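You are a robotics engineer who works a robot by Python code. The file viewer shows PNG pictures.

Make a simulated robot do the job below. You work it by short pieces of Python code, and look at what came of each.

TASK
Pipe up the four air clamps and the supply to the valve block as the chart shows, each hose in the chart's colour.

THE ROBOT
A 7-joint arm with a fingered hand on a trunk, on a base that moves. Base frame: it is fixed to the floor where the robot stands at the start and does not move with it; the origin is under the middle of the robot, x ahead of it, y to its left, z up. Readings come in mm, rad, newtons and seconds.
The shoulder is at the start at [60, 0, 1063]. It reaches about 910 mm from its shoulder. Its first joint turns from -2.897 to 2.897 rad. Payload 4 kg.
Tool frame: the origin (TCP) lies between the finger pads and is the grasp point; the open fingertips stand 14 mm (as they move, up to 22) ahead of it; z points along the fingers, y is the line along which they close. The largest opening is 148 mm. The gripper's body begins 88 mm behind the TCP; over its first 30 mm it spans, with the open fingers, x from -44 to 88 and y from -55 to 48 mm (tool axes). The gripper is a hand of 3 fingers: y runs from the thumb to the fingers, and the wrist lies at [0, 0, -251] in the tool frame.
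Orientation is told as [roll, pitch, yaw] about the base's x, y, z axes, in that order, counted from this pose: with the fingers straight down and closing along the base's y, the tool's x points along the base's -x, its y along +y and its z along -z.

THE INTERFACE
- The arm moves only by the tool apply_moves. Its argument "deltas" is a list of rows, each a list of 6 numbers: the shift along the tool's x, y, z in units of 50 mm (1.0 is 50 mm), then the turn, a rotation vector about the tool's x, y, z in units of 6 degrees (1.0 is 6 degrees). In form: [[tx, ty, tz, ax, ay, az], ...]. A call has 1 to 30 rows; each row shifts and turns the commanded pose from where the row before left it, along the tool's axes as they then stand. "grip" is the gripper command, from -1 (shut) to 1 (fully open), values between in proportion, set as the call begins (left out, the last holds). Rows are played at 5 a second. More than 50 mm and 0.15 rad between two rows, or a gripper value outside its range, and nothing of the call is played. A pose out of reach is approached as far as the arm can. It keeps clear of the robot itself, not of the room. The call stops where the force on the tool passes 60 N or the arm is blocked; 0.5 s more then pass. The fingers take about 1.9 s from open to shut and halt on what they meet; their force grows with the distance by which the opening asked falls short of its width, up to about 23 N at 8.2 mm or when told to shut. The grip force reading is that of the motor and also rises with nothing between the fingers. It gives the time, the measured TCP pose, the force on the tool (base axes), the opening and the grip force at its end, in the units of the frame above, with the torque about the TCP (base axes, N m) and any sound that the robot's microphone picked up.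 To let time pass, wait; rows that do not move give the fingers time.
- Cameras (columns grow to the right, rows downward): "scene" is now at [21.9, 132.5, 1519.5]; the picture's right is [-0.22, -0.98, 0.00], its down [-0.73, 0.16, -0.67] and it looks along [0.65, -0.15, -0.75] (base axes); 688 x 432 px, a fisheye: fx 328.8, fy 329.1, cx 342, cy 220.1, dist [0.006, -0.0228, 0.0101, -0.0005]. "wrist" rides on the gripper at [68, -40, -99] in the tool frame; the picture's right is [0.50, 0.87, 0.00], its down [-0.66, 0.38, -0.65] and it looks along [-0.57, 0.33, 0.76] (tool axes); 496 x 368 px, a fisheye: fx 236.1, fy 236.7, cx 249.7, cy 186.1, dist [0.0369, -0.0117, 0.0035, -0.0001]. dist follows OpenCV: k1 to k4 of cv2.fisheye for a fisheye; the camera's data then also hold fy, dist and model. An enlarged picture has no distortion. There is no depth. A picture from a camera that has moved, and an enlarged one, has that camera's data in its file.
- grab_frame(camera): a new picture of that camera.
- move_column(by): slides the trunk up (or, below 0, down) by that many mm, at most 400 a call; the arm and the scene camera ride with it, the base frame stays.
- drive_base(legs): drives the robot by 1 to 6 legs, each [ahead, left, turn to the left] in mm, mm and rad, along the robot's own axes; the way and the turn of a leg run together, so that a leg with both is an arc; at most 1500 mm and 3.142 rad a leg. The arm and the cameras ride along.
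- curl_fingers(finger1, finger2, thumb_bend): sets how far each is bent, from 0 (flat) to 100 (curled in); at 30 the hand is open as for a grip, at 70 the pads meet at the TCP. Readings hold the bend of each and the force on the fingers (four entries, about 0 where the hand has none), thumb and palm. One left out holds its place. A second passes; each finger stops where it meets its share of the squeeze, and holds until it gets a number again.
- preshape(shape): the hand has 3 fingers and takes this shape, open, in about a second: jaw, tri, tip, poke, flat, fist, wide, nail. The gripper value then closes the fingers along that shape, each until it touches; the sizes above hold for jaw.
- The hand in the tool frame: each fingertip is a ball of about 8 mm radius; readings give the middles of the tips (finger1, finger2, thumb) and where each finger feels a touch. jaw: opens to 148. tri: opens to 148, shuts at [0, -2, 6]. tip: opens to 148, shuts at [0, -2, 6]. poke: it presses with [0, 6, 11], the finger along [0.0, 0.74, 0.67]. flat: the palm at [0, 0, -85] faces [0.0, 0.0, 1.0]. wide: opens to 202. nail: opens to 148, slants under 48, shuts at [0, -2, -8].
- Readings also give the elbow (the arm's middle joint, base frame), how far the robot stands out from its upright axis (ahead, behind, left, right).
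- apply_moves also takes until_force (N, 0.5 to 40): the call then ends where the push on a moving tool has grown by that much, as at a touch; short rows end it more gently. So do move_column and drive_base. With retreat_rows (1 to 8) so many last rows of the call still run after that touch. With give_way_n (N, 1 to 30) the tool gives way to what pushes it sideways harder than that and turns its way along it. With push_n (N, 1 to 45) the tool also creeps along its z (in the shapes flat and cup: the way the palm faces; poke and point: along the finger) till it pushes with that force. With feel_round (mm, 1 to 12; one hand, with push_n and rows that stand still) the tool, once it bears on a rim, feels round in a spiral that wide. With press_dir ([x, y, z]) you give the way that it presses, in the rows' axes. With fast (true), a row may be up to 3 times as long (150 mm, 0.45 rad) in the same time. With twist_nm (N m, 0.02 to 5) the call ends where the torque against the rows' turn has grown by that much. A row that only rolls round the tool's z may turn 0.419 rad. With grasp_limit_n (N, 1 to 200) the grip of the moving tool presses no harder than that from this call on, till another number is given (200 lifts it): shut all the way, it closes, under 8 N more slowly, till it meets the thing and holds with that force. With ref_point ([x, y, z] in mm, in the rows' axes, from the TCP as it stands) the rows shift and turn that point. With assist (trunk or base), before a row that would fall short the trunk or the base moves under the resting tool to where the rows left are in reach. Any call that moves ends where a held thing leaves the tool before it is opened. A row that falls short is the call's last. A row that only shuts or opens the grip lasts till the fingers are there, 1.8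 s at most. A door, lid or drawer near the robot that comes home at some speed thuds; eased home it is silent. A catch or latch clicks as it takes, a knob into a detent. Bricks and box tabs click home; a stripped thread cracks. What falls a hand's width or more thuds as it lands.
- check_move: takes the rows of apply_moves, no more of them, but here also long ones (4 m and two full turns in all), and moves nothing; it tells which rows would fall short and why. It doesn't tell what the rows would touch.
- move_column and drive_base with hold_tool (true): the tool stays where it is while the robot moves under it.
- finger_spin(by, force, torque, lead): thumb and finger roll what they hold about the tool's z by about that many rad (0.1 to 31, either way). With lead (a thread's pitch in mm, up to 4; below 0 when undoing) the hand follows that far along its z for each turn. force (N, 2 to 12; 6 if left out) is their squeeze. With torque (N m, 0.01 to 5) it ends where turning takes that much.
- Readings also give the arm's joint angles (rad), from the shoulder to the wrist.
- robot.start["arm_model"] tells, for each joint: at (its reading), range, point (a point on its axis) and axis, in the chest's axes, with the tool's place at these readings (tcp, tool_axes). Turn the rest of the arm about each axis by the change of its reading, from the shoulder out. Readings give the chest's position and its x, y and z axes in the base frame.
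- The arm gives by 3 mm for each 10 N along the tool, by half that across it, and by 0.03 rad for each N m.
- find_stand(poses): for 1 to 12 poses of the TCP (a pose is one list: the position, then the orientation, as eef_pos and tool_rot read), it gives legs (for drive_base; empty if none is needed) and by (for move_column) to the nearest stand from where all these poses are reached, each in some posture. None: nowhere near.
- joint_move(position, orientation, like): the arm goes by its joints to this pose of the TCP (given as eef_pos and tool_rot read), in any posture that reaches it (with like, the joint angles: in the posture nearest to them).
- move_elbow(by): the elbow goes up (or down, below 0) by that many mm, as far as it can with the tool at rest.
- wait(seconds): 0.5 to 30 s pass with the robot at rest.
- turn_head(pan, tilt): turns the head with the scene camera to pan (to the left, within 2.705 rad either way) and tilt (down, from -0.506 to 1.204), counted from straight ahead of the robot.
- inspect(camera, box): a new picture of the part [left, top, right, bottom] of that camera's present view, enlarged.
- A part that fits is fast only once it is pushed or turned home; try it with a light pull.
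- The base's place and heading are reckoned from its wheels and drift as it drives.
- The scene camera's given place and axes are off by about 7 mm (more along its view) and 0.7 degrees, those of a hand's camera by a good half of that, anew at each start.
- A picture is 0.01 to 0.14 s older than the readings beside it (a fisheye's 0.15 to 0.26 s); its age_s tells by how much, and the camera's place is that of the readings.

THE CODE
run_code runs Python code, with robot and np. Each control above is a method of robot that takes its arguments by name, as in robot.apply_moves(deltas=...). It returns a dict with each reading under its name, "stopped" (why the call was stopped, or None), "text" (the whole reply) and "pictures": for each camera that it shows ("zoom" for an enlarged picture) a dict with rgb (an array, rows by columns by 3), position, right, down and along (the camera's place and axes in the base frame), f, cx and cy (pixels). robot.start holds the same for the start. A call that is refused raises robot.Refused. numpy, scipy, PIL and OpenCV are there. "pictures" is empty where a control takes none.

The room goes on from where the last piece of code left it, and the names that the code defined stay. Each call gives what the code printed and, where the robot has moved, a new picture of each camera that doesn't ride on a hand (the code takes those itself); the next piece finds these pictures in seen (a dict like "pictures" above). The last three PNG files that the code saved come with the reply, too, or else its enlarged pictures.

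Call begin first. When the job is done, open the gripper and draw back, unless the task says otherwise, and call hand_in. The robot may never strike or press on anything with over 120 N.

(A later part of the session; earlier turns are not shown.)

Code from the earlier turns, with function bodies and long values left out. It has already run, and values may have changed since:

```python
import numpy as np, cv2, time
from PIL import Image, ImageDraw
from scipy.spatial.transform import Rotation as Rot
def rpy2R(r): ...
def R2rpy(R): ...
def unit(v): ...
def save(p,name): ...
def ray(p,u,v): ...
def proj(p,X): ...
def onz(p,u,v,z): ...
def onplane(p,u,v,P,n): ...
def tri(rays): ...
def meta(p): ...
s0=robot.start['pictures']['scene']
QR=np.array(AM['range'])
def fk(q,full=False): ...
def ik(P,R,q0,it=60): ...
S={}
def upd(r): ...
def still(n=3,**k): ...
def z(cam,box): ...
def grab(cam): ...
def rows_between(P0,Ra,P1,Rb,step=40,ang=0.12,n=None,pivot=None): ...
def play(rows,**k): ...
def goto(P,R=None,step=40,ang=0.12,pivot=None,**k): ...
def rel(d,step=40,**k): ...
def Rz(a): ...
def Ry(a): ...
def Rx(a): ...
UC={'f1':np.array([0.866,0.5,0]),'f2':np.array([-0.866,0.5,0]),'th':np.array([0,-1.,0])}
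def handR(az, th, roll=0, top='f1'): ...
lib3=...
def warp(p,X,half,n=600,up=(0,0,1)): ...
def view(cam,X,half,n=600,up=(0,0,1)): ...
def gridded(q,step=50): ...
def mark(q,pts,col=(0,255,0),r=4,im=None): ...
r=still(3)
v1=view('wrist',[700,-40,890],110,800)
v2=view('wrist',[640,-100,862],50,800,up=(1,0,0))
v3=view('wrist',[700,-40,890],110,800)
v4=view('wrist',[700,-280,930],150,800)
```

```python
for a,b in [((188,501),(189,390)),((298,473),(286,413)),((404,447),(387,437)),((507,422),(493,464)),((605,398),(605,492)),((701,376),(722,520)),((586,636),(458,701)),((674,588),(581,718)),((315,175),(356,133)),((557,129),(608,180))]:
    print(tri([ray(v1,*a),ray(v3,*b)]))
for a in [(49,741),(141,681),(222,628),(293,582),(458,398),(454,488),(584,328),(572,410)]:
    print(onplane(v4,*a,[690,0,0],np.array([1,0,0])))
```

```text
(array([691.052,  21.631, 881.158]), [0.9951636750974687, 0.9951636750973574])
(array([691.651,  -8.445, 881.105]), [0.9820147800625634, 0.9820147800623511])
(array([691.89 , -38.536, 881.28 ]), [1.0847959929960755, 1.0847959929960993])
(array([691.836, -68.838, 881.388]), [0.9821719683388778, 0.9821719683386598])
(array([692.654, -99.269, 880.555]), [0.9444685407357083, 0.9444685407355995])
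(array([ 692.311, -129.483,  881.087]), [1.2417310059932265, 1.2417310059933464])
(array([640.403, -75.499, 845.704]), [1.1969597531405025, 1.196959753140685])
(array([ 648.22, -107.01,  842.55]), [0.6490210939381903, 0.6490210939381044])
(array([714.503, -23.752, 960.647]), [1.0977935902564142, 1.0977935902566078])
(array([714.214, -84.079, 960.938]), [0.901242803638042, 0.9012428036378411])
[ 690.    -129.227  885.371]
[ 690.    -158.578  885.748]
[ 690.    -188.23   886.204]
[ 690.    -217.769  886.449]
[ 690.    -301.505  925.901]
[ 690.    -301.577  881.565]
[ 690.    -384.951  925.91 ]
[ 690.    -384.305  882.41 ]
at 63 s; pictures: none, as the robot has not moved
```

```python
lib4=r'''
def planewarp(p,X,e1,e2,half,res=0.1):
    n=int(2*half/res);g=(np.arange(n)-n/2)*res
    P=np.array(X)+g[None,:,None]*np.array(e1)+g[:,None,None]*np.array(e2)
    m=proj(p,P).astype(np.float32)
    return cv2.remap(p['rgb'],m[...,0],m[...,1],cv2.INTER_CUBIC)
def ringtpl(r=4.0,w=0.55,res=0.1):
    n=int((r+2.2)/res);g=np.arange(-n,n+1)*res;d=np.hypot(*np.meshgrid(g,g))
    return np.exp(-((d-r)/w)**2).astype(np.float32)
def findring(p,X,half=14):
    im=planewarp(p,X,[0,-1,0],[0,0,-1],half);g=im.min(2).astype(np.float32)
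    best=None
    for r in (3.6,3.9,4.2):
        t=ringtpl(r);m=cv2.matchTemplate(g,t,cv2.TM_CCOEFF_NORMED);_,s,_,l=cv2.minMaxLoc(m)
        if best is None or s>best[0]: best=(s,l[0]+t.shape[0]//2,l[1]+t.shape[0]//2,r)
    s,u,v,r=best;n=im.shape[0]
    Y=np.array(X)+np.array([0,-(u-n/2)*0.1,-(v-n/2)*0.1])
    cv2.circle(im,(u,v),3,(0,255,0),-1)
    return Y,s,r,im
def zoomat(cam,X,half,g=None):
    if g is None: g=grab(cam)
    H,W=g['rgb'].shape[:2];X=np.array(X,float)
    m=proj(g,X);h=max(half/np.linalg.norm(X-g['position'])*g['f']*1.15,W/12)
    if not(8<m[0]<W-8 and 8<m[1]<H-8): return None
    return z(cam,[max(0,m[0]-h),max(0,m[1]-h),min(W,m[0]+h),min(H,m[1]+h)])
'''
open('lib4.py','w').write(lib4); exec(lib4)
PORT={}
for i,n in enumerate(['AIR','1S','1O','2S','2O','3S','3O','4S','4O']): PORT[n]=np.array([692,21.6-30.1*i,881.])
PORT['CS']=np.array([692,-303,924.]);PORT['CO']=np.array([692,-303,881.]);PORT['DS']=np.array([692,-387,924.]);PORT['DO']=np.array([692,-387,881.])
PORT['BS']=np.array([692,106,924.]);PORT['BO']=np.array([692,106,881.]);PORT['AS']=np.array([692,190,924.]);PORT['AO']=np.array([692,190,881.]);PORT['SUP']=np.array([692,278,881.])
OBS=[]
def survey(maxd=330,names=None):
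    g=grab('wrist');ims=[]
    for n,X in PORT.items():
        if names and n not in names: continue
        d=X-g['position']
        if np.linalg.norm(d)>maxd or unit(d)[0]<0.35 or unit(d)@g['along']<0.55: continue
        p=zoomat('wrist',X,20,g)
        if p is None: continue
        Y,s,r,im=findring(p,X)
        cv2.putText(im,f'{n} {s:.2f} {r}',(4,20),0,0.7,(255,255,0),2);ims.append(cv2.resize(im,(140,140)))
        if s>0.55: OBS.append(dict(n=n,o=np.array(p['position']),d=unit(Y-p['position']),P=S['P'].copy(),R=S['R'].copy(),s=s,Y=Y))
    return ims
def sheet(ims,cols=10):
    ims=list(ims)
    while len(ims)%cols: ims.append(np.zeros_like(ims[0]))
    return np.vstack([np.hstack(ims[i:i+cols]) for i in range(0,len(ims),cols)])
ims=survey()
for P,R in (([550,-290,980],handR(0,52,0,'f1')),([550,-400,980],handR(0,52,0,'f1')),([560,-100,960],handR(0,55,0,'f1')),([550,30,980],handR(0,52,0,'f1')),([550,150,980],handR(0,52,0,'f1')),([550,250,980],handR(0,52,0,'f1'))):
    goto(P,R);still(2);print(S['P'],S['q']);ims+=survey()
save(sheet(ims),'a.png')
```

```text
[ 552.1 -289.8  979.9] [ 0.363  0.644 -0.503  2.021  1.923  0.85  -1.3  ]
goto off by [-5.4 -0.4  2. ] 0.006 
[ 544.7 -400.6  981.6] [ 0.564  0.81  -0.531  1.691  1.721  0.977 -1.107]
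goto off by [-1.9 -1.7  1.9] 0.006 
[ 558.3 -101.4  961.7] [-0.033  0.55  -0.407  2.386  2.611  0.829 -1.726]
goto off by [ 4.8  1.3 -0.6] 0.009 
[552.7  30.7 979.3] [-0.857  0.545 -0.829  2.435  2.871  0.611 -1.492]
goto off by [ 4.5 -0.5  3.6] 0.001 
[553.2 148.4 984. ] [-1.381  0.768 -1.077  2.318  2.88   0.415 -1.082]
goto off by [-0.5  2.1 -4.1] 0.007 
[549.4 252.1 975.8] [-1.574  0.916 -1.089  2.119  2.705  0.171 -0.663]
at 74 s; pictures: scene, a.png
```

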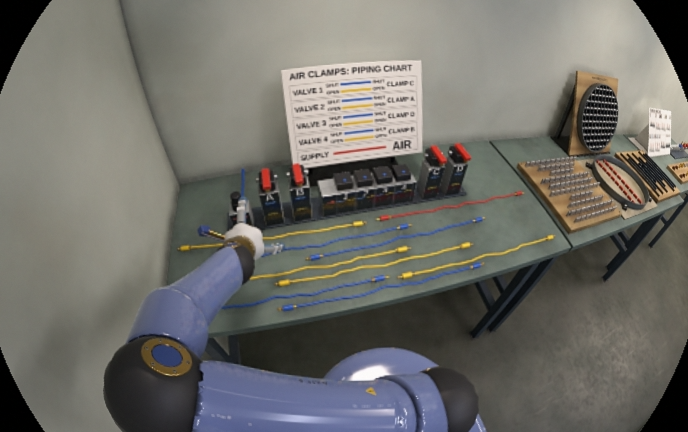

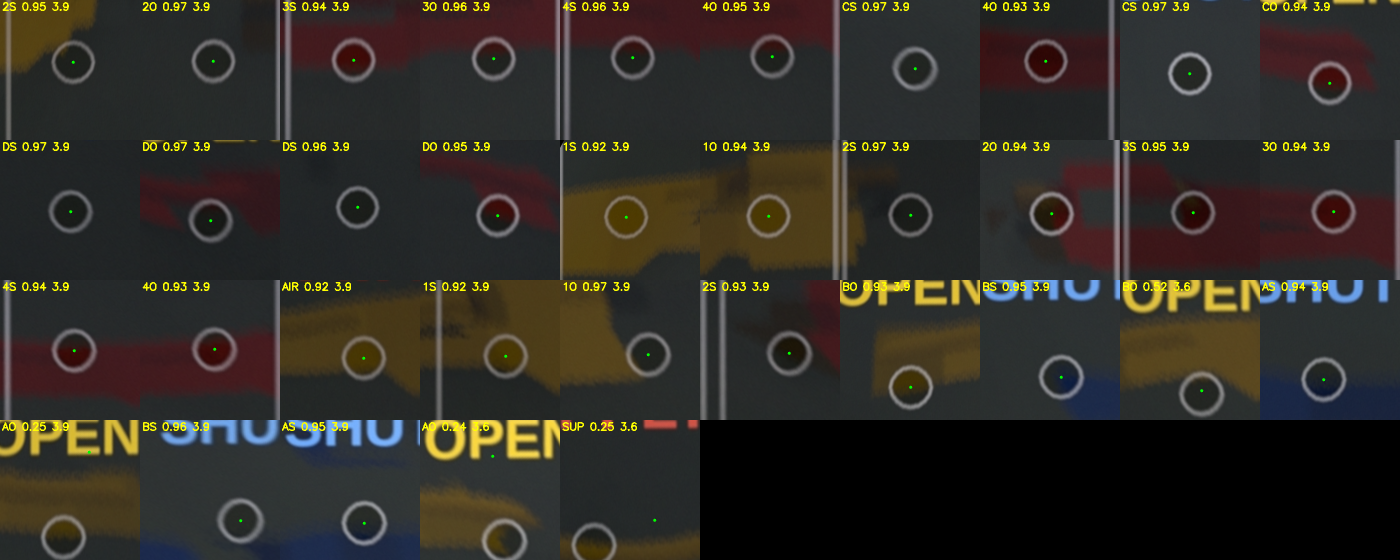

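```python
print(S['r']['elbow'],S['r']['stands out'],S['r']['chest position'],S['r']['robot x, y, heading'])
for n in ('BS','BO','AS','AO','SUP'): PORT[n][0]=688
PORT['SUP'][1]=283; PORT['AO'][2]=PORT['BO'][2]=PORT['SUP'][2]=879
ims=survey()
for P,R in (([550,170,990],handR(0,50,0,'f1')),([520,150,1020],handR(0,55,0,'f2')),([520,0,1020],handR(0,55,0,'f2')),([520,-150,1020],handR(0,55,0,'f2')),([520,-300,1020],handR(0,55,0,'f2'))):
    goto(P,R);still(2);print(S['P'],S['q'],S['r']['elbow']);ims+=survey(380)
save(sheet(ims),'a.png');save(grab('wrist'),'b.png')
```

```text
[90.6, 276.1, 1323.7] [616.0, 285.0, 351.0, 261.0] [-0.4, 0.9, 1131.4] [-5.0, -0.2, 0.001]
[548.5 170.  991.3] [-1.536  0.904 -1.248  2.281  2.447  0.396 -0.536] [101.7, 270.5, 1330.4]
[ 519.6  150.4 1018.9] [-1.702  1.573 -1.679  2.436  2.224  0.976 -1.995] [52.2, 338.8, 1137.0]
goto off by [ 2.9  1.9 -2.7] 0.01 
[ 522.4    1.4 1017.1] [-1.234  1.548 -1.677  2.56   2.403  1.4   -2.442] [204.9, 304.0, 1144.4]
goto off by [-3.  -2.3  2.7] 0.009 
[ 515.5 -152.2 1022.5] [-0.639  1.496 -1.651  2.443  2.417  1.761 -2.761] [351.6, 171.6, 1165.3]
goto off by [ 4.2 -0.2  0.9] 0.005 
[ 524.2 -299.9 1021.2] [-0.155  1.489 -1.606  2.082  2.41   1.855 -2.84 ] [396.8, 15.8, 1167.0]
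at 86 s; pictures: scene, a.png, b.png
```

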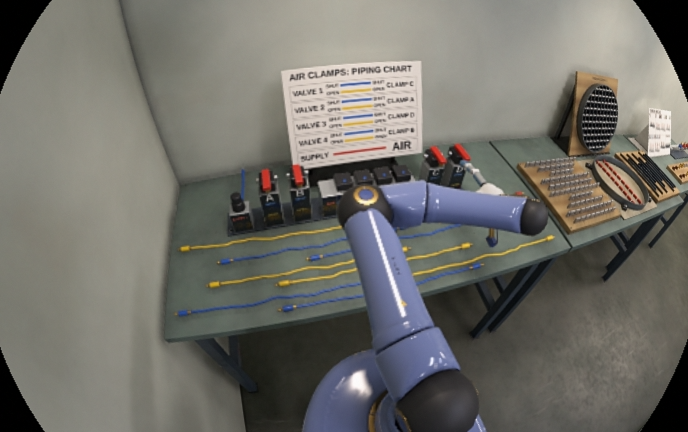

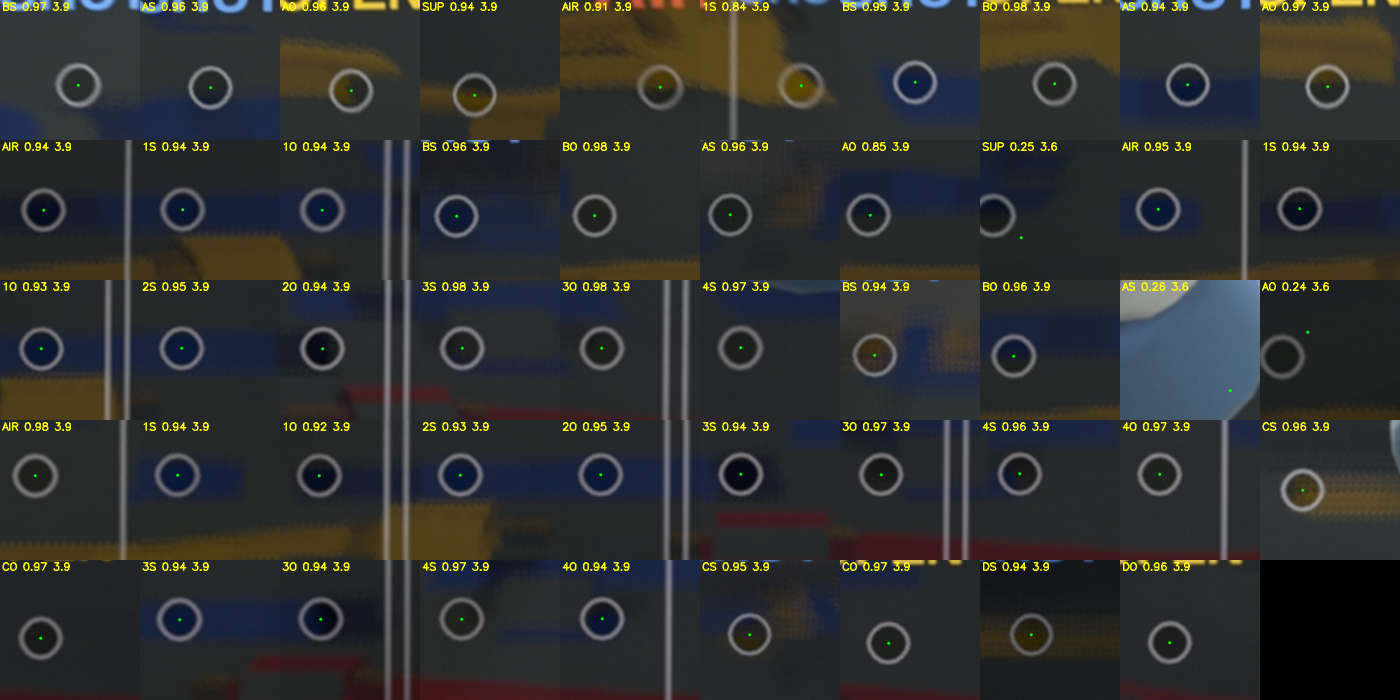

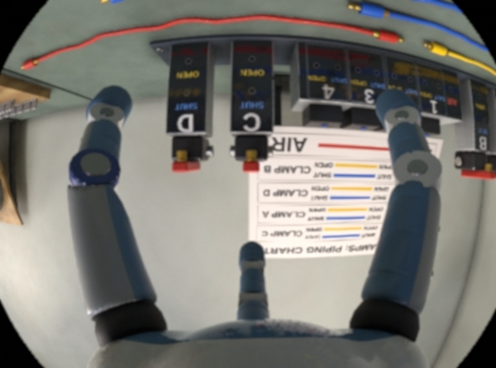

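```python
from scipy.optimize import least_squares
poses=[]
for o in OBS:
    for i,(P,R) in enumerate(poses):
        if np.allclose(P,o['P']): o['k']=i;break
    else:
        poses.append((o['P'],o['R']));o['k']=len(poses)-1;print(o['R'].T@(o['o']-o['P']))
names=list(PORT)
def ba(sp=0.5,sr=0.002,verbose=True):
    nP=len(poses)
    def res(x):
        dt=x[:3];dR=Rot.from_rotvec(x[3:6]/100).as_matrix();X=x[6:6+3*len(names)].reshape(-1,3);e=x[6+3*len(names):].reshape(-1,6)
        out=[]
        for o in OBS:
            R=o['R'];E=Rot.from_rotvec(e[o['k'],3:]*sr).as_matrix()
            c=o['P']+e[o['k'],:3]*sp+E@R@(R.T@(o['o']-o['P'])+dt);d=E@R@dR@R.T@o['d']
            out.append(np.cross(X[names.index(o['n'])]-c,d)/0.15)
        return np.r_[np.concatenate(out),e.ravel(),dt/4,x[3:6]/0.7]
    x0=np.r_[np.zeros(6),np.concatenate([PORT[n] for n in names]),np.zeros(6*nP)]
    s=least_squares(res,x0,loss='soft_l1')
    x=s.x;cov=np.linalg.inv(s.jac.T@s.jac)
    if verbose:
        print('dt',x[:3],'rot',x[3:6]/100,'sd',np.sqrt(np.diag(cov))[:6]);print('rms',np.sqrt(np.mean(s.fun[:3*len(OBS)]**2))*0.15)
        for i,n in enumerate(names): print(n,x[6+3*i:9+3*i],np.sqrt(np.diag(cov))[6+3*i:9+3*i])
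        print(x[6+3*len(names):].reshape(-1,6))
    return x
xb=ba()
```

```text
[ 68.323 -37.588 -99.775]
[ 69.199 -39.333 -99.167]
[ 69.667 -38.995 -99.245]
[ 67.816 -39.365 -98.753]
[ 69.141 -37.976 -99.278]
[ 69.533 -39.828 -98.17 ]
[ 69.216 -40.241 -98.271]
[ 67.028 -38.967 -97.928]
[ 66.87  -39.483 -96.998]
[ 68.055 -40.675 -98.588]
[ 65.984 -39.42  -97.047]
[ 67.956 -41.086 -99.112]
code14:23: RuntimeWarning: invalid value encountered in sqrt
  print('dt',x[:3],'rot',x[3:6]/100,'sd',np.sqrt(np.diag(cov))[:6]);print('rms',np.sqrt(np.mean(s.fun[:3*len(OBS)]**2))*0.15)
dt [-0.696 -2.128  2.815] rot [ 0.005  0.003 -0.004] sd [0.763 0.427 4.448 0.141 0.257 0.12 ]
rms 0.027178529629887867
code14:24: RuntimeWarning: invalid value encountered in sqrt
  for i,n in enumerate(names): print(n,x[6+3*i:9+3*i],np.sqrt(np.diag(cov))[6+3*i:9+3*i])
AIR [690.154  24.509 879.529] [3.594 0.368 2.681]
1S [690.776  -5.524 879.502] [3.597 0.366 2.68 ]
1O [691.217 -35.663 879.458] [3.6   0.363 2.681]
2S [691.667 -65.721 879.489] [3.601 0.358 2.682]
2O [691.996 -95.779 879.533] [3.6   0.356 2.68 ]
3S [ 692.392 -125.866  879.568] [3.601 0.349 2.68 ]
3O [ 692.812 -155.952  879.551] [3.602 0.35  2.681]
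4S [ 693.175 -185.945  879.622] [3.605 0.352 2.682]
4O [ 693.553 -216.076  879.649] [3.608 0.356 2.684]
CS [ 694.907 -301.158  919.601] [3.602 0.41  2.677]
CO [ 694.894 -301.146  874.543] [3.627 0.415 2.701]
DS [ 695.863 -386.096  919.718] [3.651 0.552 2.701]
DO [ 695.709 -386.012  874.724] [3.672 0.568 2.739]
BS [688.614 109.595 919.755] [3.579 0.362 2.679]
BO [688.703 109.662 874.711] [3.588 0.378 2.688]
AS [687.294 194.627 919.845] [3.588 0.397 2.695]
AO [687.479 194.43  874.771] [3.592 0.406 2.71 ]
SUP [662.549 293.656 898.492] [nan nan nan]
[[-0.566  0.904 -0.856  0.247  0.754  0.536]
 [ 0.099 -1.275  0.359 -0.294 -0.229 -0.439]
 [ 0.009 -0.032 -0.086  0.007 -0.02  -0.02 ]
 [ 0.725 -0.489  0.366  0.269 -0.401 -0.547]
 [ 0.666  1.431 -1.343  0.774  0.234  0.491]
 [ 0.043 -0.661 -0.27  -0.148  0.131 -0.195]
 [ 0.039 -0.327  0.401 -0.13  -0.266 -0.203]
 [ 0.105  0.934  0.049 -0.468 -0.09   0.408]
 [-1.279 -0.223  0.398 -0.884  0.19  -0.37 ]
 [ 0.673 -0.374  0.463  0.    -0.672 -0.16 ]
 [-1.188  0.004 -0.72   0.217  1.396  0.279]
 [ 0.053  0.595  0.562  0.23  -0.316  0.326]]
at 86 s; pictures: none, as the robot has not moved
```

```python
def camrel():
    g=grab('wrist');Rc=np.c_[g['right'],g['down'],g['along']]
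    return g['position'],S['R'].T@(g['position']-S['P']),Rot.from_matrix(S['R'].T@Rc).as_rotvec()
goto([520,-250,1030],handR(0,48,0,'f1'))
print(S['q'],S['r']['elbow'])
for i in range(3):
    print(S['P'],S['r']['tool_rot'],*camrel(),fk(S['q'])[0]+np.array(S['r']['chest position']));still(3)
for d in ([1,0,0],)*5+([0,1,0],)*5+([0,0,-1],)*5+([-1,0,0],)*3:
    rel(d);print(d,S['P'],S['r']['tool_rot'],*camrel(),fk(S['q'])[0]+np.array(S['r']['chest position']))
```

```text
[-0.323  1.021 -1.457  2.161  1.984  1.426 -0.901] [345.7, 56.8, 1306.1]
[ 518.9 -250.7 1029.8] [0.503, 0.7, -2.437] [ 471.7 -183.4 1126.6] [  68.197  -38.389 -100.014] [-0.643 -0.372  1.002] [ 519.272 -250.851 1031.562]
[ 518.8 -250.9 1029.7] [0.505, 0.698, -2.436] [ 471.6 -183.4 1126.3] [  68.092  -38.39  -100.027] [-0.642 -0.371  1.001] [ 519.386 -251.102 1031.193]
[ 518.8 -250.9 1029.7] [0.505, 0.698, -2.436] [ 471.5 -183.4 1126.3] [  68.034  -38.423 -100.101] [-0.642 -0.371  1.001] [ 519.386 -251.102 1031.193]
[1, 0, 0] [ 518.8 -249.8 1029.8] [0.505, 0.698, -2.436] [ 472.4 -181.5 1125.4] [ 68.313 -39.19  -98.766] [-0.644 -0.372  0.999] [ 520.045 -250.978 1030.931]
[1, 0, 0] [ 520.1 -250.1 1031.4] [0.505, 0.698, -2.436] [ 474.2 -181.5 1127.1] [ 68.818 -39.248 -98.463] [-0.644 -0.371  0.999] [ 521.884 -250.824 1032.358]
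[1, 0, 0] [ 522.2 -251.3 1030.4] [0.505, 0.698, -2.436] [ 474.5 -181.5 1125.2] [ 67.786 -41.218 -99.199] [-0.644 -0.372  1.   ] [ 522.235 -251.393 1030.353]
[1, 0, 0] [ 523.6 -250.3 1029.3] [0.505, 0.698, -2.436] [ 475.8 -182.4 1125.5] [  67.684  -39.084 -100.205] [-0.643 -0.373  0.999] [ 523.866 -250.787 1029.982]
[1, 0, 0] [ 523.5 -250.3 1029.3] [0.505, 0.698, -2.436] [ 475.7 -182.4 1125.5] [  67.684  -39.084 -100.205] [-0.643 -0.373  0.999] [ 523.92  -250.878 1030.153]
[0, 1, 0] [ 522.7 -249.4 1029.3] [0.505, 0.698, -2.436] [ 475.6 -180.7 1124.8] [ 68.04  -39.806 -99.219] [-0.643 -0.373  1.001] [ 523.87  -249.909 1029.642]
[0, 1, 0] [ 522.9 -248.1 1030.3] [0.505, 0.698, -2.436] [ 476.8 -180.2 1125.1] [ 67.776 -39.04  -98.005] [-0.643 -0.372  1.   ] [ 523.742 -249.526 1030.594]
[0, 1, 0] [ 523.4 -247.2 1030.3] [0.505, 0.698, -2.436] [ 476.8 -179.1 1127. ] [ 68.804 -38.675 -99.651] [-0.644 -0.373  1.001] [ 524.974 -247.891 1031.966]
[0, 1, 0] [ 522.1 -245.5 1029.7] [0.505, 0.698, -2.436] [ 476.5 -178.8 1126.1] [ 68.499 -37.24  -98.703] [-0.644 -0.371  1.001] [ 524.148 -246.641 1030.885]
[0, 1, 0] [ 524.8 -245.3 1030.2] [0.505, 0.698, -2.436] [ 476.7 -176.7 1125.5] [ 67.278 -40.124 -99.827] [-0.643 -0.37   1.001] [ 524.064 -246.253 1031.387]
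[0, 0, -1] [ 523.6 -246.4 1028.4] [0.505, 0.698, -2.436] [ 475.9 -176.5 1124.7] [  68.8    -40.749 -100.205] [-0.643 -0.372  0.999] [ 524.451 -245.769 1029.569]
[0, 0, -1] [ 523.5 -245.4 1027.1] [0.505, 0.698, -2.436] [ 478.1 -177.8 1122.7] [ 68.549 -38.252 -98.021] [-0.644 -0.373  0.999] [ 524.724 -246.339 1029.213]
[0, 0, -1] [ 524.  -246.1 1026. ] [0.505, 0.698, -2.436] [ 477.3 -177.6 1122.2] [ 68.623 -39.24  -99.391] [-0.643 -0.371  1.001] [ 524.24  -246.151 1027.168]
[0, 0, -1] [ 521.8 -245.4 1025.3] [0.505, 0.698, -2.436] [ 476.2 -176.  1121.3] [ 69.584 -39.732 -98.444] [-0.643 -0.372  1.001] [ 523.277 -245.169 1027.023]
[0, 0, -1] [ 522.5 -243.2 1024.6] [0.505, 0.698, -2.436] [ 476.4 -176.  1120.5] [ 68.135 -38.025 -98.74 ] [-0.643 -0.373  1.   ] [ 523.676 -244.772 1025.998]
[-1, 0, 0] [ 522.1 -246.  1024.3] [0.505, 0.698, -2.436] [ 475.9 -177.  1120.9] [ 69.421 -39.361 -99.29 ] [-0.643 -0.371  1.001] [ 523.294 -246.672 1026.114]
[-1, 0, 0] [ 521.9 -244.4 1024.3] [0.505, 0.698, -2.436] [ 475.6 -177.9 1119.9] [ 67.478 -37.595 -98.685] [-0.643 -0.371  1.001] [ 522.761 -245.626 1025.552]
[-1, 0, 0] [ 519.9 -245.  1024.7] [0.505, 0.698, -2.436] [ 472.9 -177.  1120.2] [ 67.75  -39.165 -99.143] [-0.644 -0.372  1.   ] [ 521.355 -246.691 1025.459]
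at 101 s; pictures: scene
```

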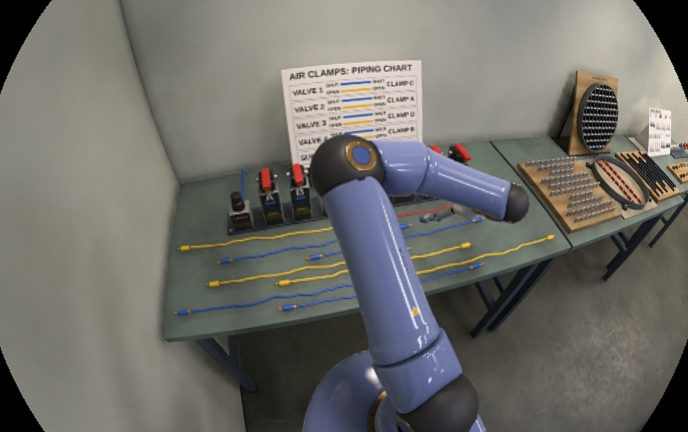

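```python
for i,n in enumerate(names): PORT[n]=xb[6+3*i:9+3*i].copy()
PORT['SUP']=np.array([686.2,282,874.8])
# top-down map from the start picture
def topmap(p,zz=843,x0=340,x1=760,y0=-720,y1=540,res=0.8):
    xs=np.arange(x1,x0,-res);ys=np.arange(y1,y0,-res)
    P=np.stack([xs[:,None]+0*ys[None],ys[None]+0*xs[:,None],np.full((len(xs),len(ys)),zz)],-1)
    m=proj(p,P).astype(np.float32);im=cv2.remap(p['rgb'],m[...,0],m[...,1],cv2.INTER_CUBIC)
    return im
def topgrid(im,x0=340,x1=760,y0=-720,y1=540,res=0.8):
    im=im.copy()
    for y in range(int(np.ceil(y0/100))*100,int(y1),100):
        u=int((y1-y)/res);cv2.line(im,(u,0),(u,8),(255,255,0),1);cv2.putText(im,str(y),(u-15,20),0,0.45,(255,255,0),1)
        for x in range(int(np.ceil(x0/100))*100,int(x1),100): cv2.drawMarker(im,(u,int((x1-x)/res)),(255,255,255),cv2.MARKER_CROSS,7,1)
    for x in range(int(np.ceil(x0/100))*100,int(x1),100):
        v=int((x1-x)/res);cv2.putText(im,str(x),(2,v+4),0,0.45,(255,255,0),1)
    return im
save(topgrid(topmap(s0)),'a.png')
```

```text
at 101 s; pictures: a.png
```

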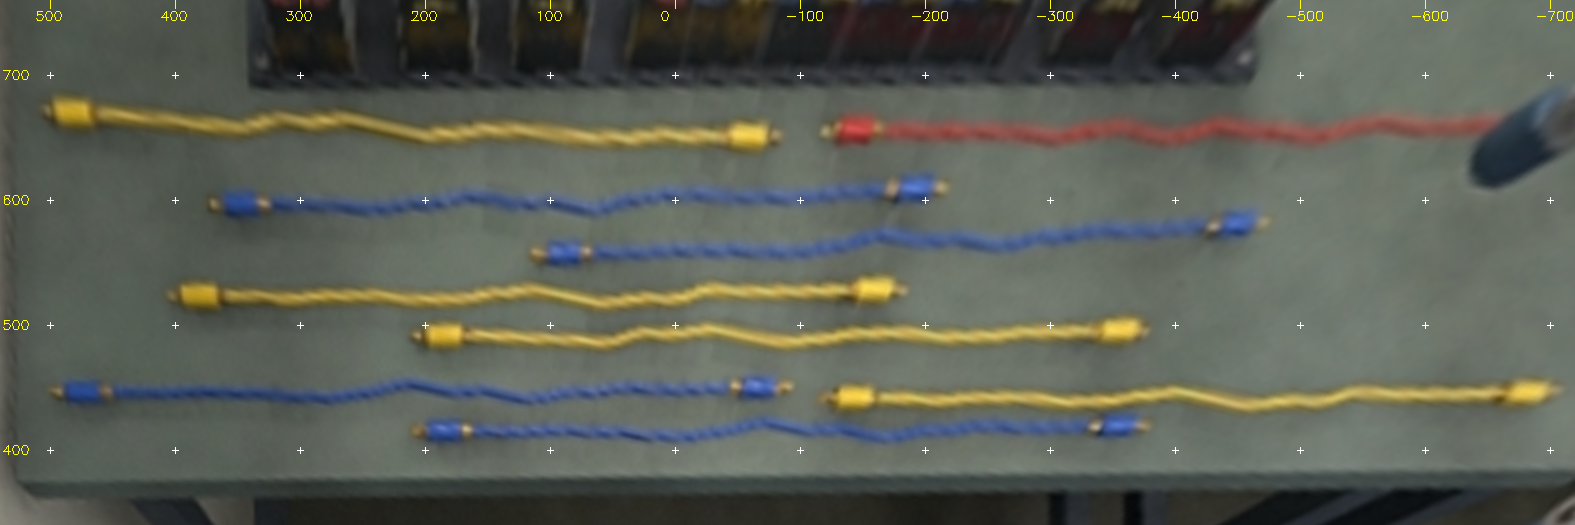

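```python
lib5=r'''
CAMT=np.array([68.3,-39.3,-99.1]);CAMR=Rot.from_rotvec([-0.6433,-0.372,1.0003]).as_matrix()
CAL=dict(dt=np.array([-0.7,-2.1,2.8]),dR=np.array([0.005,0.003,-0.004]))
C={}
def resync():
    g=robot.grab_frame(camera='wrist')['pictures']['wrist']
    C['P']=(S['P']+np.array(g['position'])-S['R']@CAMT)/2;C['R']=S['R'].copy()
def fixcam(p):
    Pc=np.array(p['position'])-S['R']@CAMT
    P=(S['P']+Pc)/2
    Rc=S['R']@Rot.from_rotvec(CAL['dR']).as_matrix()@CAMR
    p['raw']=(np.array(p['position']),np.c_[p['right'],p['down'],p['along']])
    p['position']=P+S['R']@(CAMT+CAL['dt']);p['right'],p['down'],p['along']=Rc.T
    p['P']=P;p['R']=S['R'].copy()
    return p
def z(cam,box):
    p=dict(robot.inspect(camera=cam,box=[int(round(b)) for b in box])['pictures']['zoom'])
    return fixcam(p) if cam=='wrist' else p
def grab(cam):
    p=dict(robot.grab_frame(camera=cam)['pictures'][cam])
    return fixcam(p) if cam=='wrist' else p
def view(cam,X,half,n=600,up=(0,0,1)):
    g=grab(cam);H,W=g['rgb'].shape[:2]
    X=np.array(X,float);o=g['position'];a=unit(X-o);r=unit(np.cross(a,up));d=np.cross(a,r)
    c=proj(g,np.array([X+half*(i*r+j*d) for i in(-1,0,1) for j in(-1,0,1)]))
    lo=c.min(0);hi=c.max(0);m=(lo+hi)/2;h=max((hi-lo).max()/2,12)
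    box=[max(0,m[0]-h),max(0,m[1]-h),min(W,m[0]+h),min(H,m[1]+h)]
    p=z(cam,box)
    q=warp(p,X,half,n,up);q['P']=p.get('P',S['P']).copy();q['R']=S['R'].copy();q['cam']=cam;q['src']=p
    return q
def goto(P,R=None,step=40,ang=0.12,pivot=None,tail=0,**k):
    if R is None: R=C['R']
    P=np.array(P,float)
    r=play(rows_between(C['P'],C['R'],P,R,step,ang,pivot=pivot)+[[0]*6]*tail,**k)
    e=np.linalg.norm(S['P']-P);ea=Rot.from_matrix(S['R'].T@R).magnitude()
    head=r['text'].split('time:')[0].strip()
    if r.get('stopped') or 'short' in head or e>8:
        if not r.get('stopped'): print('goto off by',S['P']-P,round(ea,3), head)
        resync()
    else:
        C['P']=P;C['R']=R
    return r
def rel(d,**k): return goto(C['P']+np.array(d,float),**k)
def tipsw():
    return S['P']+np.array(S['r']['fingertips'])@S['R'].T
def curl(a=None,b=None,c=None,w=0):
    k={}
    if a is not None:k['finger1']=float(a)
    if b is not None:k['finger2']=float(b)
    if c is not None:k['thumb_bend']=float(c)
    r=upd(robot.curl_fingers(**k))
    if w: r=upd(robot.wait(seconds=w))
    return r
def fing(): r=S['r'];print('bend',r['bend'],'ff',r['finger forces'],'tips',r['fingertips'],'w',r['gripper_width'],'gf',r['grasp_force'],'F',r['force'])
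'''
open('lib5.py','w').write(lib5); exec(lib5)
resync()
curl(100,45,45,w=3);fing()
curl(None,62,62,w=1);fing()
a=view('scene',S['P']-30*S['R'][:,2],90,600)
b=z('wrist',[100,50,400,350])
save(np.hstack([a['rgb'],cv2.resize(b['rgb'],(600,600))]),'a.png')
```

```text
bend [100.0, 45.0, 36.0] ff [0.1, 0.0, 0.0, 0.0, 0.1, 0.0] tips [[-18.2, -11.5, -44.2], [-46.7, 27.7, 6.4], [-0.3, -49.6, 2.7]] w 48.6 gf 0.1 F [0.3, 1.0, 0.1]
bend [100.0, 62.0, 63.0] ff [0.1, 0.0, 0.1, 0.1, 0.0, 0.0] tips [[-16.4, -10.3, -44.9], [-19.8, 10.8, 6.2], [0.1, -15.5, -1.8]] w 31.9 gf 0.2 F [0.4, -0.2, 0.2]
at 107 s; pictures: scene, a.png
```

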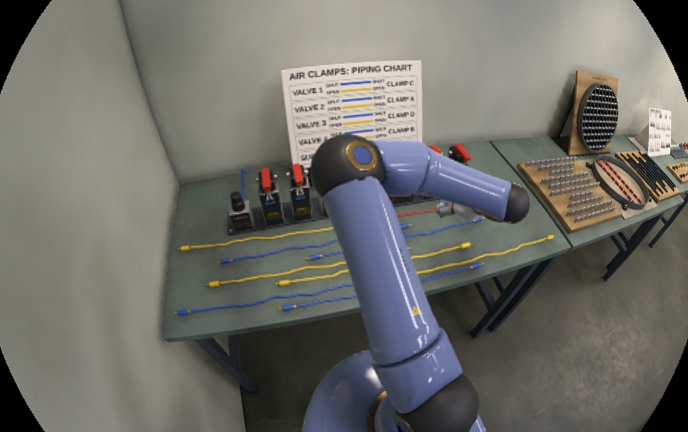

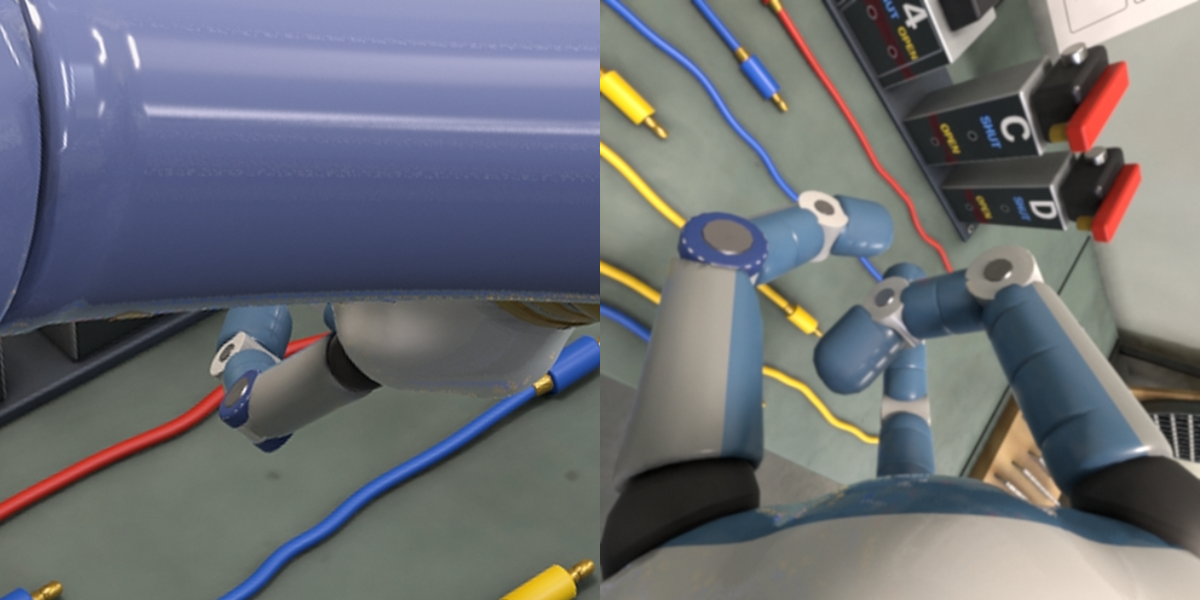

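```python
def ghost(p,top,th,r=16.7,front=17):
    u=UC[top];M=-u*r/2+np.array([0,0,6]);d=u*np.cos(np.radians(th))+np.array([0,0,1])*np.sin(np.radians(th))
    im=p['rgb'].copy()
    pts=[proj(p,p['P']+p['R']@(M+d*s)).astype(int) for s in (front-23,0,front,front+14)]
    cv2.line(im,tuple(map(int,pts[0])),tuple(map(int,pts[2])),(255,0,0),3);cv2.line(im,tuple(map(int,pts[2])),tuple(map(int,pts[3])),(255,255,0),2);cv2.circle(im,tuple(map(int,pts[1])),4,(0,255,0),-1)
    return im
ims=[]
for c,top in (((100,65,65),'f1'),((85,65,65),'f1'),((68,65,65),'f1'),((60,65,65),'f1'),((65,65,60),'th'),((65,65,68),'th'),((50,50,100),'th'),((65,65,100),'th')):
    if c[0]==85: curl(None,50,50,w=0.5);curl(85,w=0.5)
    if c[0]==68: curl(None,50,50,w=0.5);curl(60,w=1)
    curl(*c,w=1.5);print(c,end=' ');fing()
    ims.append(cv2.resize(ghost(z('wrist',[150,70,370,290]),top,45),(380,380)))
save(sheet(ims,4),'a.png')
```

```text
(100, 65, 65) bend [100.0, 65.0, 66.0] ff [0.0, 0.0, 0.1, 0.0, 0.1, 0.1] tips [[-16.4, -10.3, -44.9], [-14.2, 8.6, 6.2], [0.2, -10.0, -0.7]] w 32.7 gf 0.1 F [-0.7, -0.6, -0.1]
(85, 65, 65) bend [85.0, 65.0, 66.0] ff [0.0, 0.0, 0.0, 0.0, 0.0, 0.0] tips [[-11.8, -7.3, -16.5], [-14.5, 7.6, 5.9], [-0.3, -9.7, -1.2]] w 5.5 gf 0.0 F [0.4, 0.4, -0.1]
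(68, 65, 65) bend [68.0, 65.0, 65.0] ff [0.1, 0.0, 0.0, 0.0, 0.0, 0.0] tips [[9.6, 5.9, 6.1], [-14.9, 9.0, 5.9], [-0.2, -16.3, 5.7]] w 11.2 gf 0.1 F [-0.7, -0.1, 0.4]
(60, 65, 65) bend [60.0, 65.0, 65.0] ff [0.1, 0.0, 0.0, 0.0, 0.1, 0.0] tips [[22.1, 12.5, 6.4], [-14.9, 9.0, 5.9], [-0.2, -16.3, 5.7]] w 23.0 gf 0.0 F [0.3, 0.3, -0.6]
(65, 65, 60) bend [65.0, 65.0, 60.0] ff [0.0, 0.1, 0.0, 0.0, 0.0, 0.0] tips [[15.2, 9.0, 4.9], [-14.9, 9.0, 5.9], [0.6, -26.0, 5.9]] w 22.9 gf 0.1 F [-0.4, -1.4, 1.2]
(65, 65, 68) bend [65.0, 65.0, 68.0] ff [0.0, 0.0, 0.0, 0.0, 0.0, 0.1] tips [[15.2, 9.0, 4.9], [-14.9, 9.0, 5.9], [0.2, -11.4, 6.6]] w 10.3 gf 0.0 F [-0.8, -0.1, 1.3]
(50, 50, 100) bend [50.0, 50.0, 99.0] ff [0.1, 0.1, 0.1, 0.0, 0.1, 0.0] tips [[39.6, 23.1, 6.1], [-39.4, 22.1, 6.5], [-0.1, 28.5, -38.6]] w 45.0 gf 0.1 F [-1.0, 0.4, -0.5]
(65, 65, 100) bend [65.0, 65.0, 100.0] ff [0.0, 0.1, 0.0, 0.0, 0.0, 0.0] tips [[15.4, 8.0, 6.1], [-15.4, 8.9, 6.1], [-0.1, 28.5, -38.6]] w 35.7 gf 0.0 F [-0.2, 0.2, -0.1]
at 135 s; pictures: scene, a.png
```

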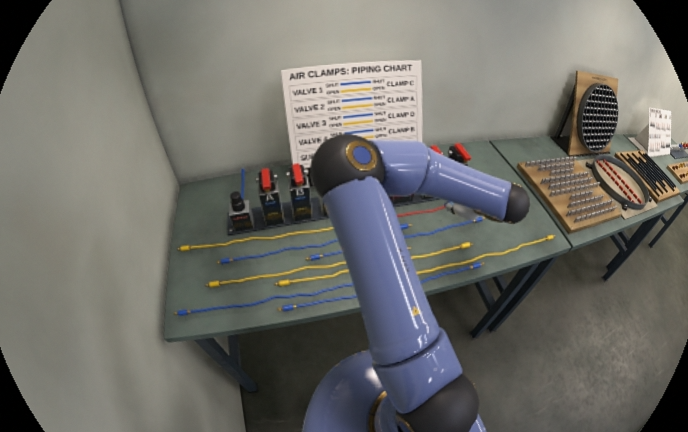

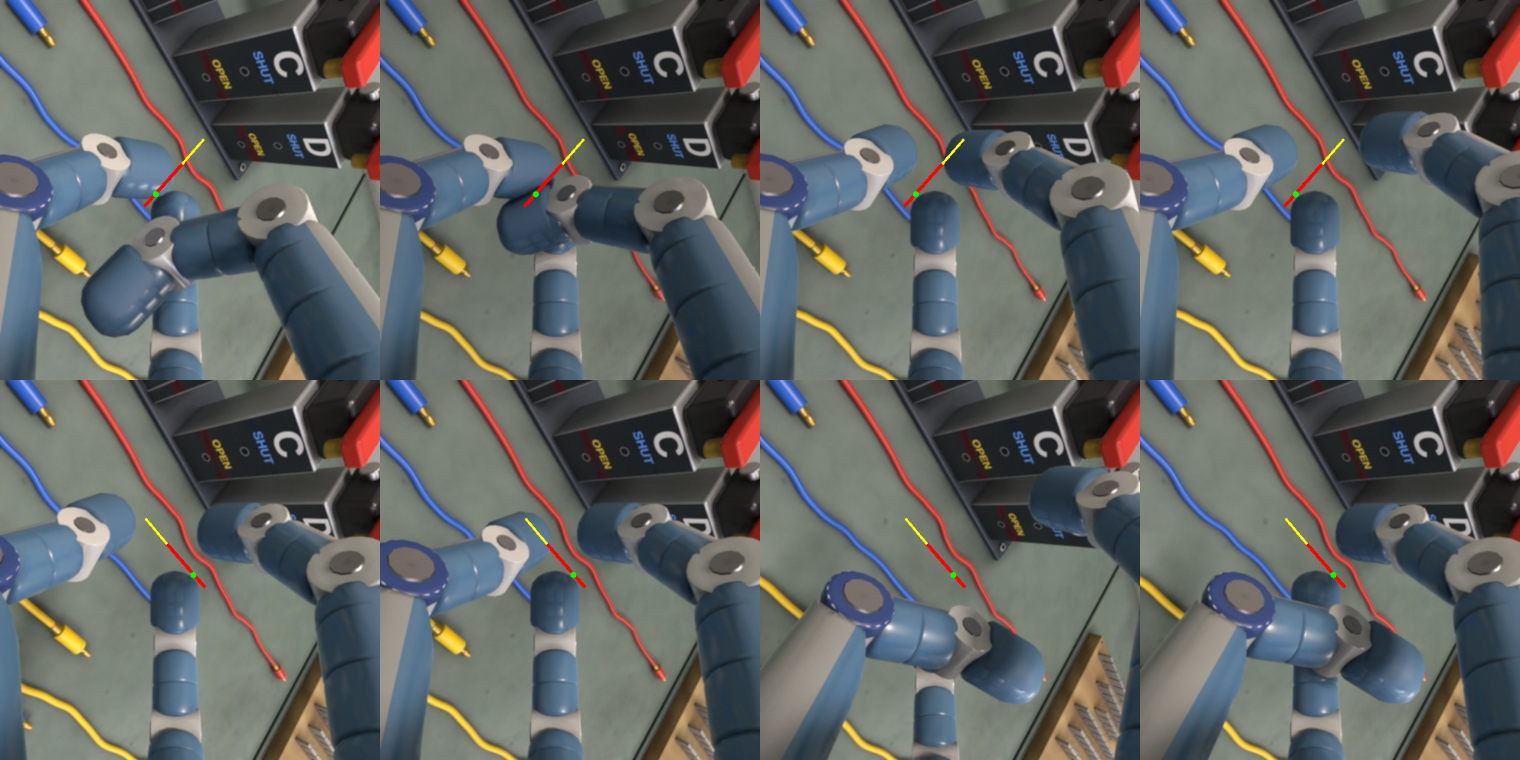

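```python
curl(62,62,100,w=1);fing()
pf=z('wrist',[160,60,460,360]); save(gridded(cv2.resize(pf['rgb'],None,fx=2,fy=2,interpolation=cv2.INTER_CUBIC)),'a.png'); print(pf['rgb'].shape)
T=tipsw(); print([proj(pf,t)*2 for t in T])
```

```text
bend [62.0, 62.0, 100.0] ff [0.1, 0.0, 0.1, 0.1, 0.1, 0.0] tips [[20.0, 11.2, 6.6], [-20.0, 10.3, 6.5], [0.4, 28.0, -38.3]] w 36.1 gf 0.0 F [-0.4, 0.5, -0.4]
(496, 496, 3)
[array([323.098, 322.075]), array([242.097, 415.647]), array([357.502, 529.836])]
at 137 s; pictures: scene, a.png
```

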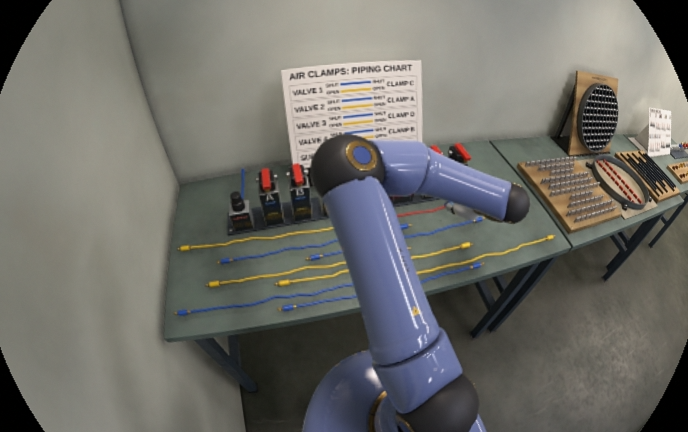

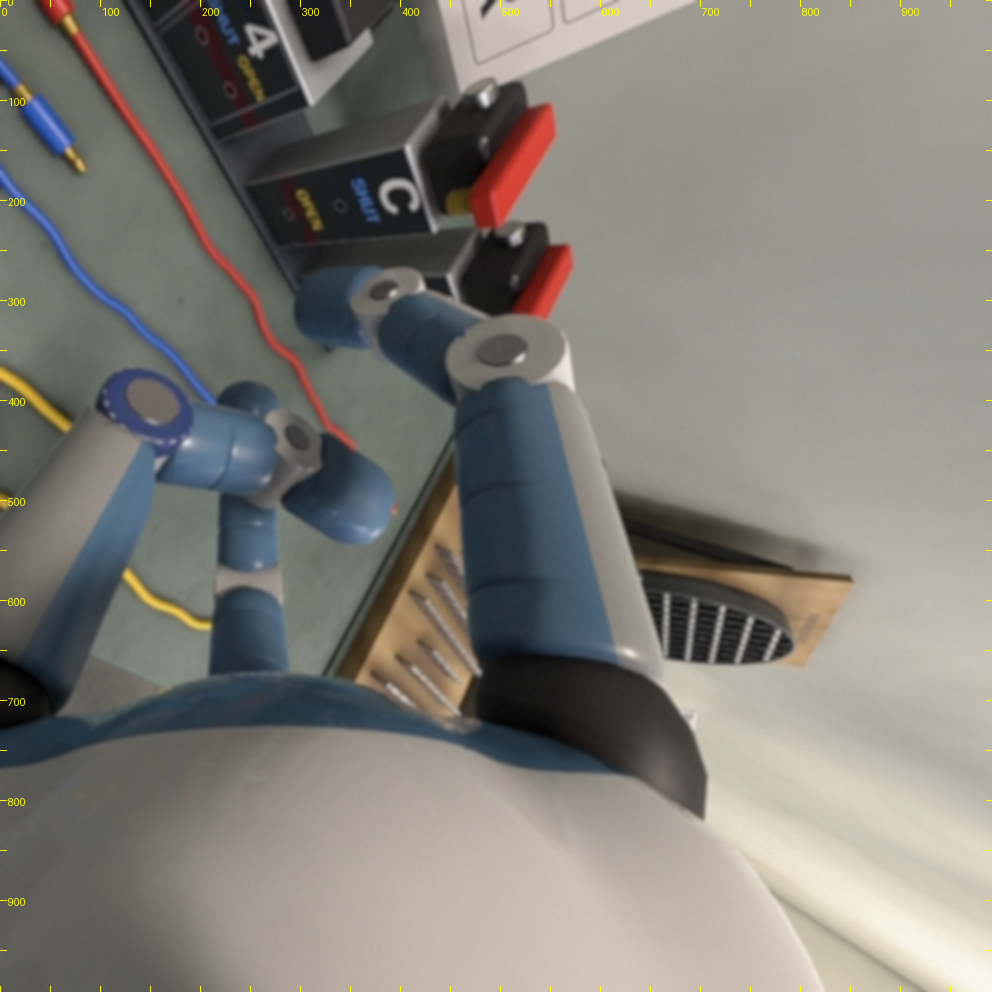

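```python
def toolray(p,u,v):
    o,d=ray(p,u,v);return p['R'].T@(o-p['P']),p['R'].T@d
for nm,(u,v),e,off in (('f1 dist',(383,290),[0.866,0.5,0],8),('f1 mid',(502,349),[0.866,0.5,0],9.5),('th mid',(153,403),[0,-1,0],10),('th dist',(296,437),[0,-1,0],8)):
    o,d=toolray(pf,u/2,v/2);e=np.array(e);n=np.cross(e,[0,0,1]);n*=np.sign(n@o)
    X=o+d*(off-o@n)/(d@n);print(nm,X@e,X[2])
def sols(P,R,chest,N=60,seed=0):
    rng=np.random.default_rng(seed);out=[]
    for i in range(N):
        q,ok=ik(np.array(P,float)-chest,R,rng.uniform(QR[:,0],QR[:,1])*0.8)
        if ok:
            el=fk(q,True)[2][3]+chest
            out.append((np.minimum(q-QR[:,0],QR[:,1]-q).min(),q,el))
    return out
ch=np.array(S['r']['chest position']);print(ch,S['q'])
for P,R in (([600,-195,850],handR(-90,42,0,'th')),([670,-190,880],handR(0,42,0,'th')),([670,-190,880],handR(0,42,-35,'th'))):
    print(P,R[:,2])
    for m,q,el in sorted([s for s in sols(P,R,ch) if s[2][2]>1150],key=lambda s:s[2][1]): print('  ',round(m,2),q.round(2),el.round())
```

```text
f1 dist 39.53060335212406 -2.6569202846264233
f1 mid 52.1708373331296 -35.122789239094004
Traceback (most recent call last):
  File "code20", line 4, in <module>
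    o,d=toolray(pf,u/2,v/2);e=np.array(e);n=np.cross(e,[0,0,1]);n*=np.sign(n@o)
                                                                ^^^^^^^^^^^^^^^
numpy._core._exceptions._UFuncOutputCastingError: Cannot cast ufunc 'multiply' output from dtype('float64') to dtype('int64') with casting rule 'same_kind'
at 137 s; pictures: none, as the robot has not moved
```

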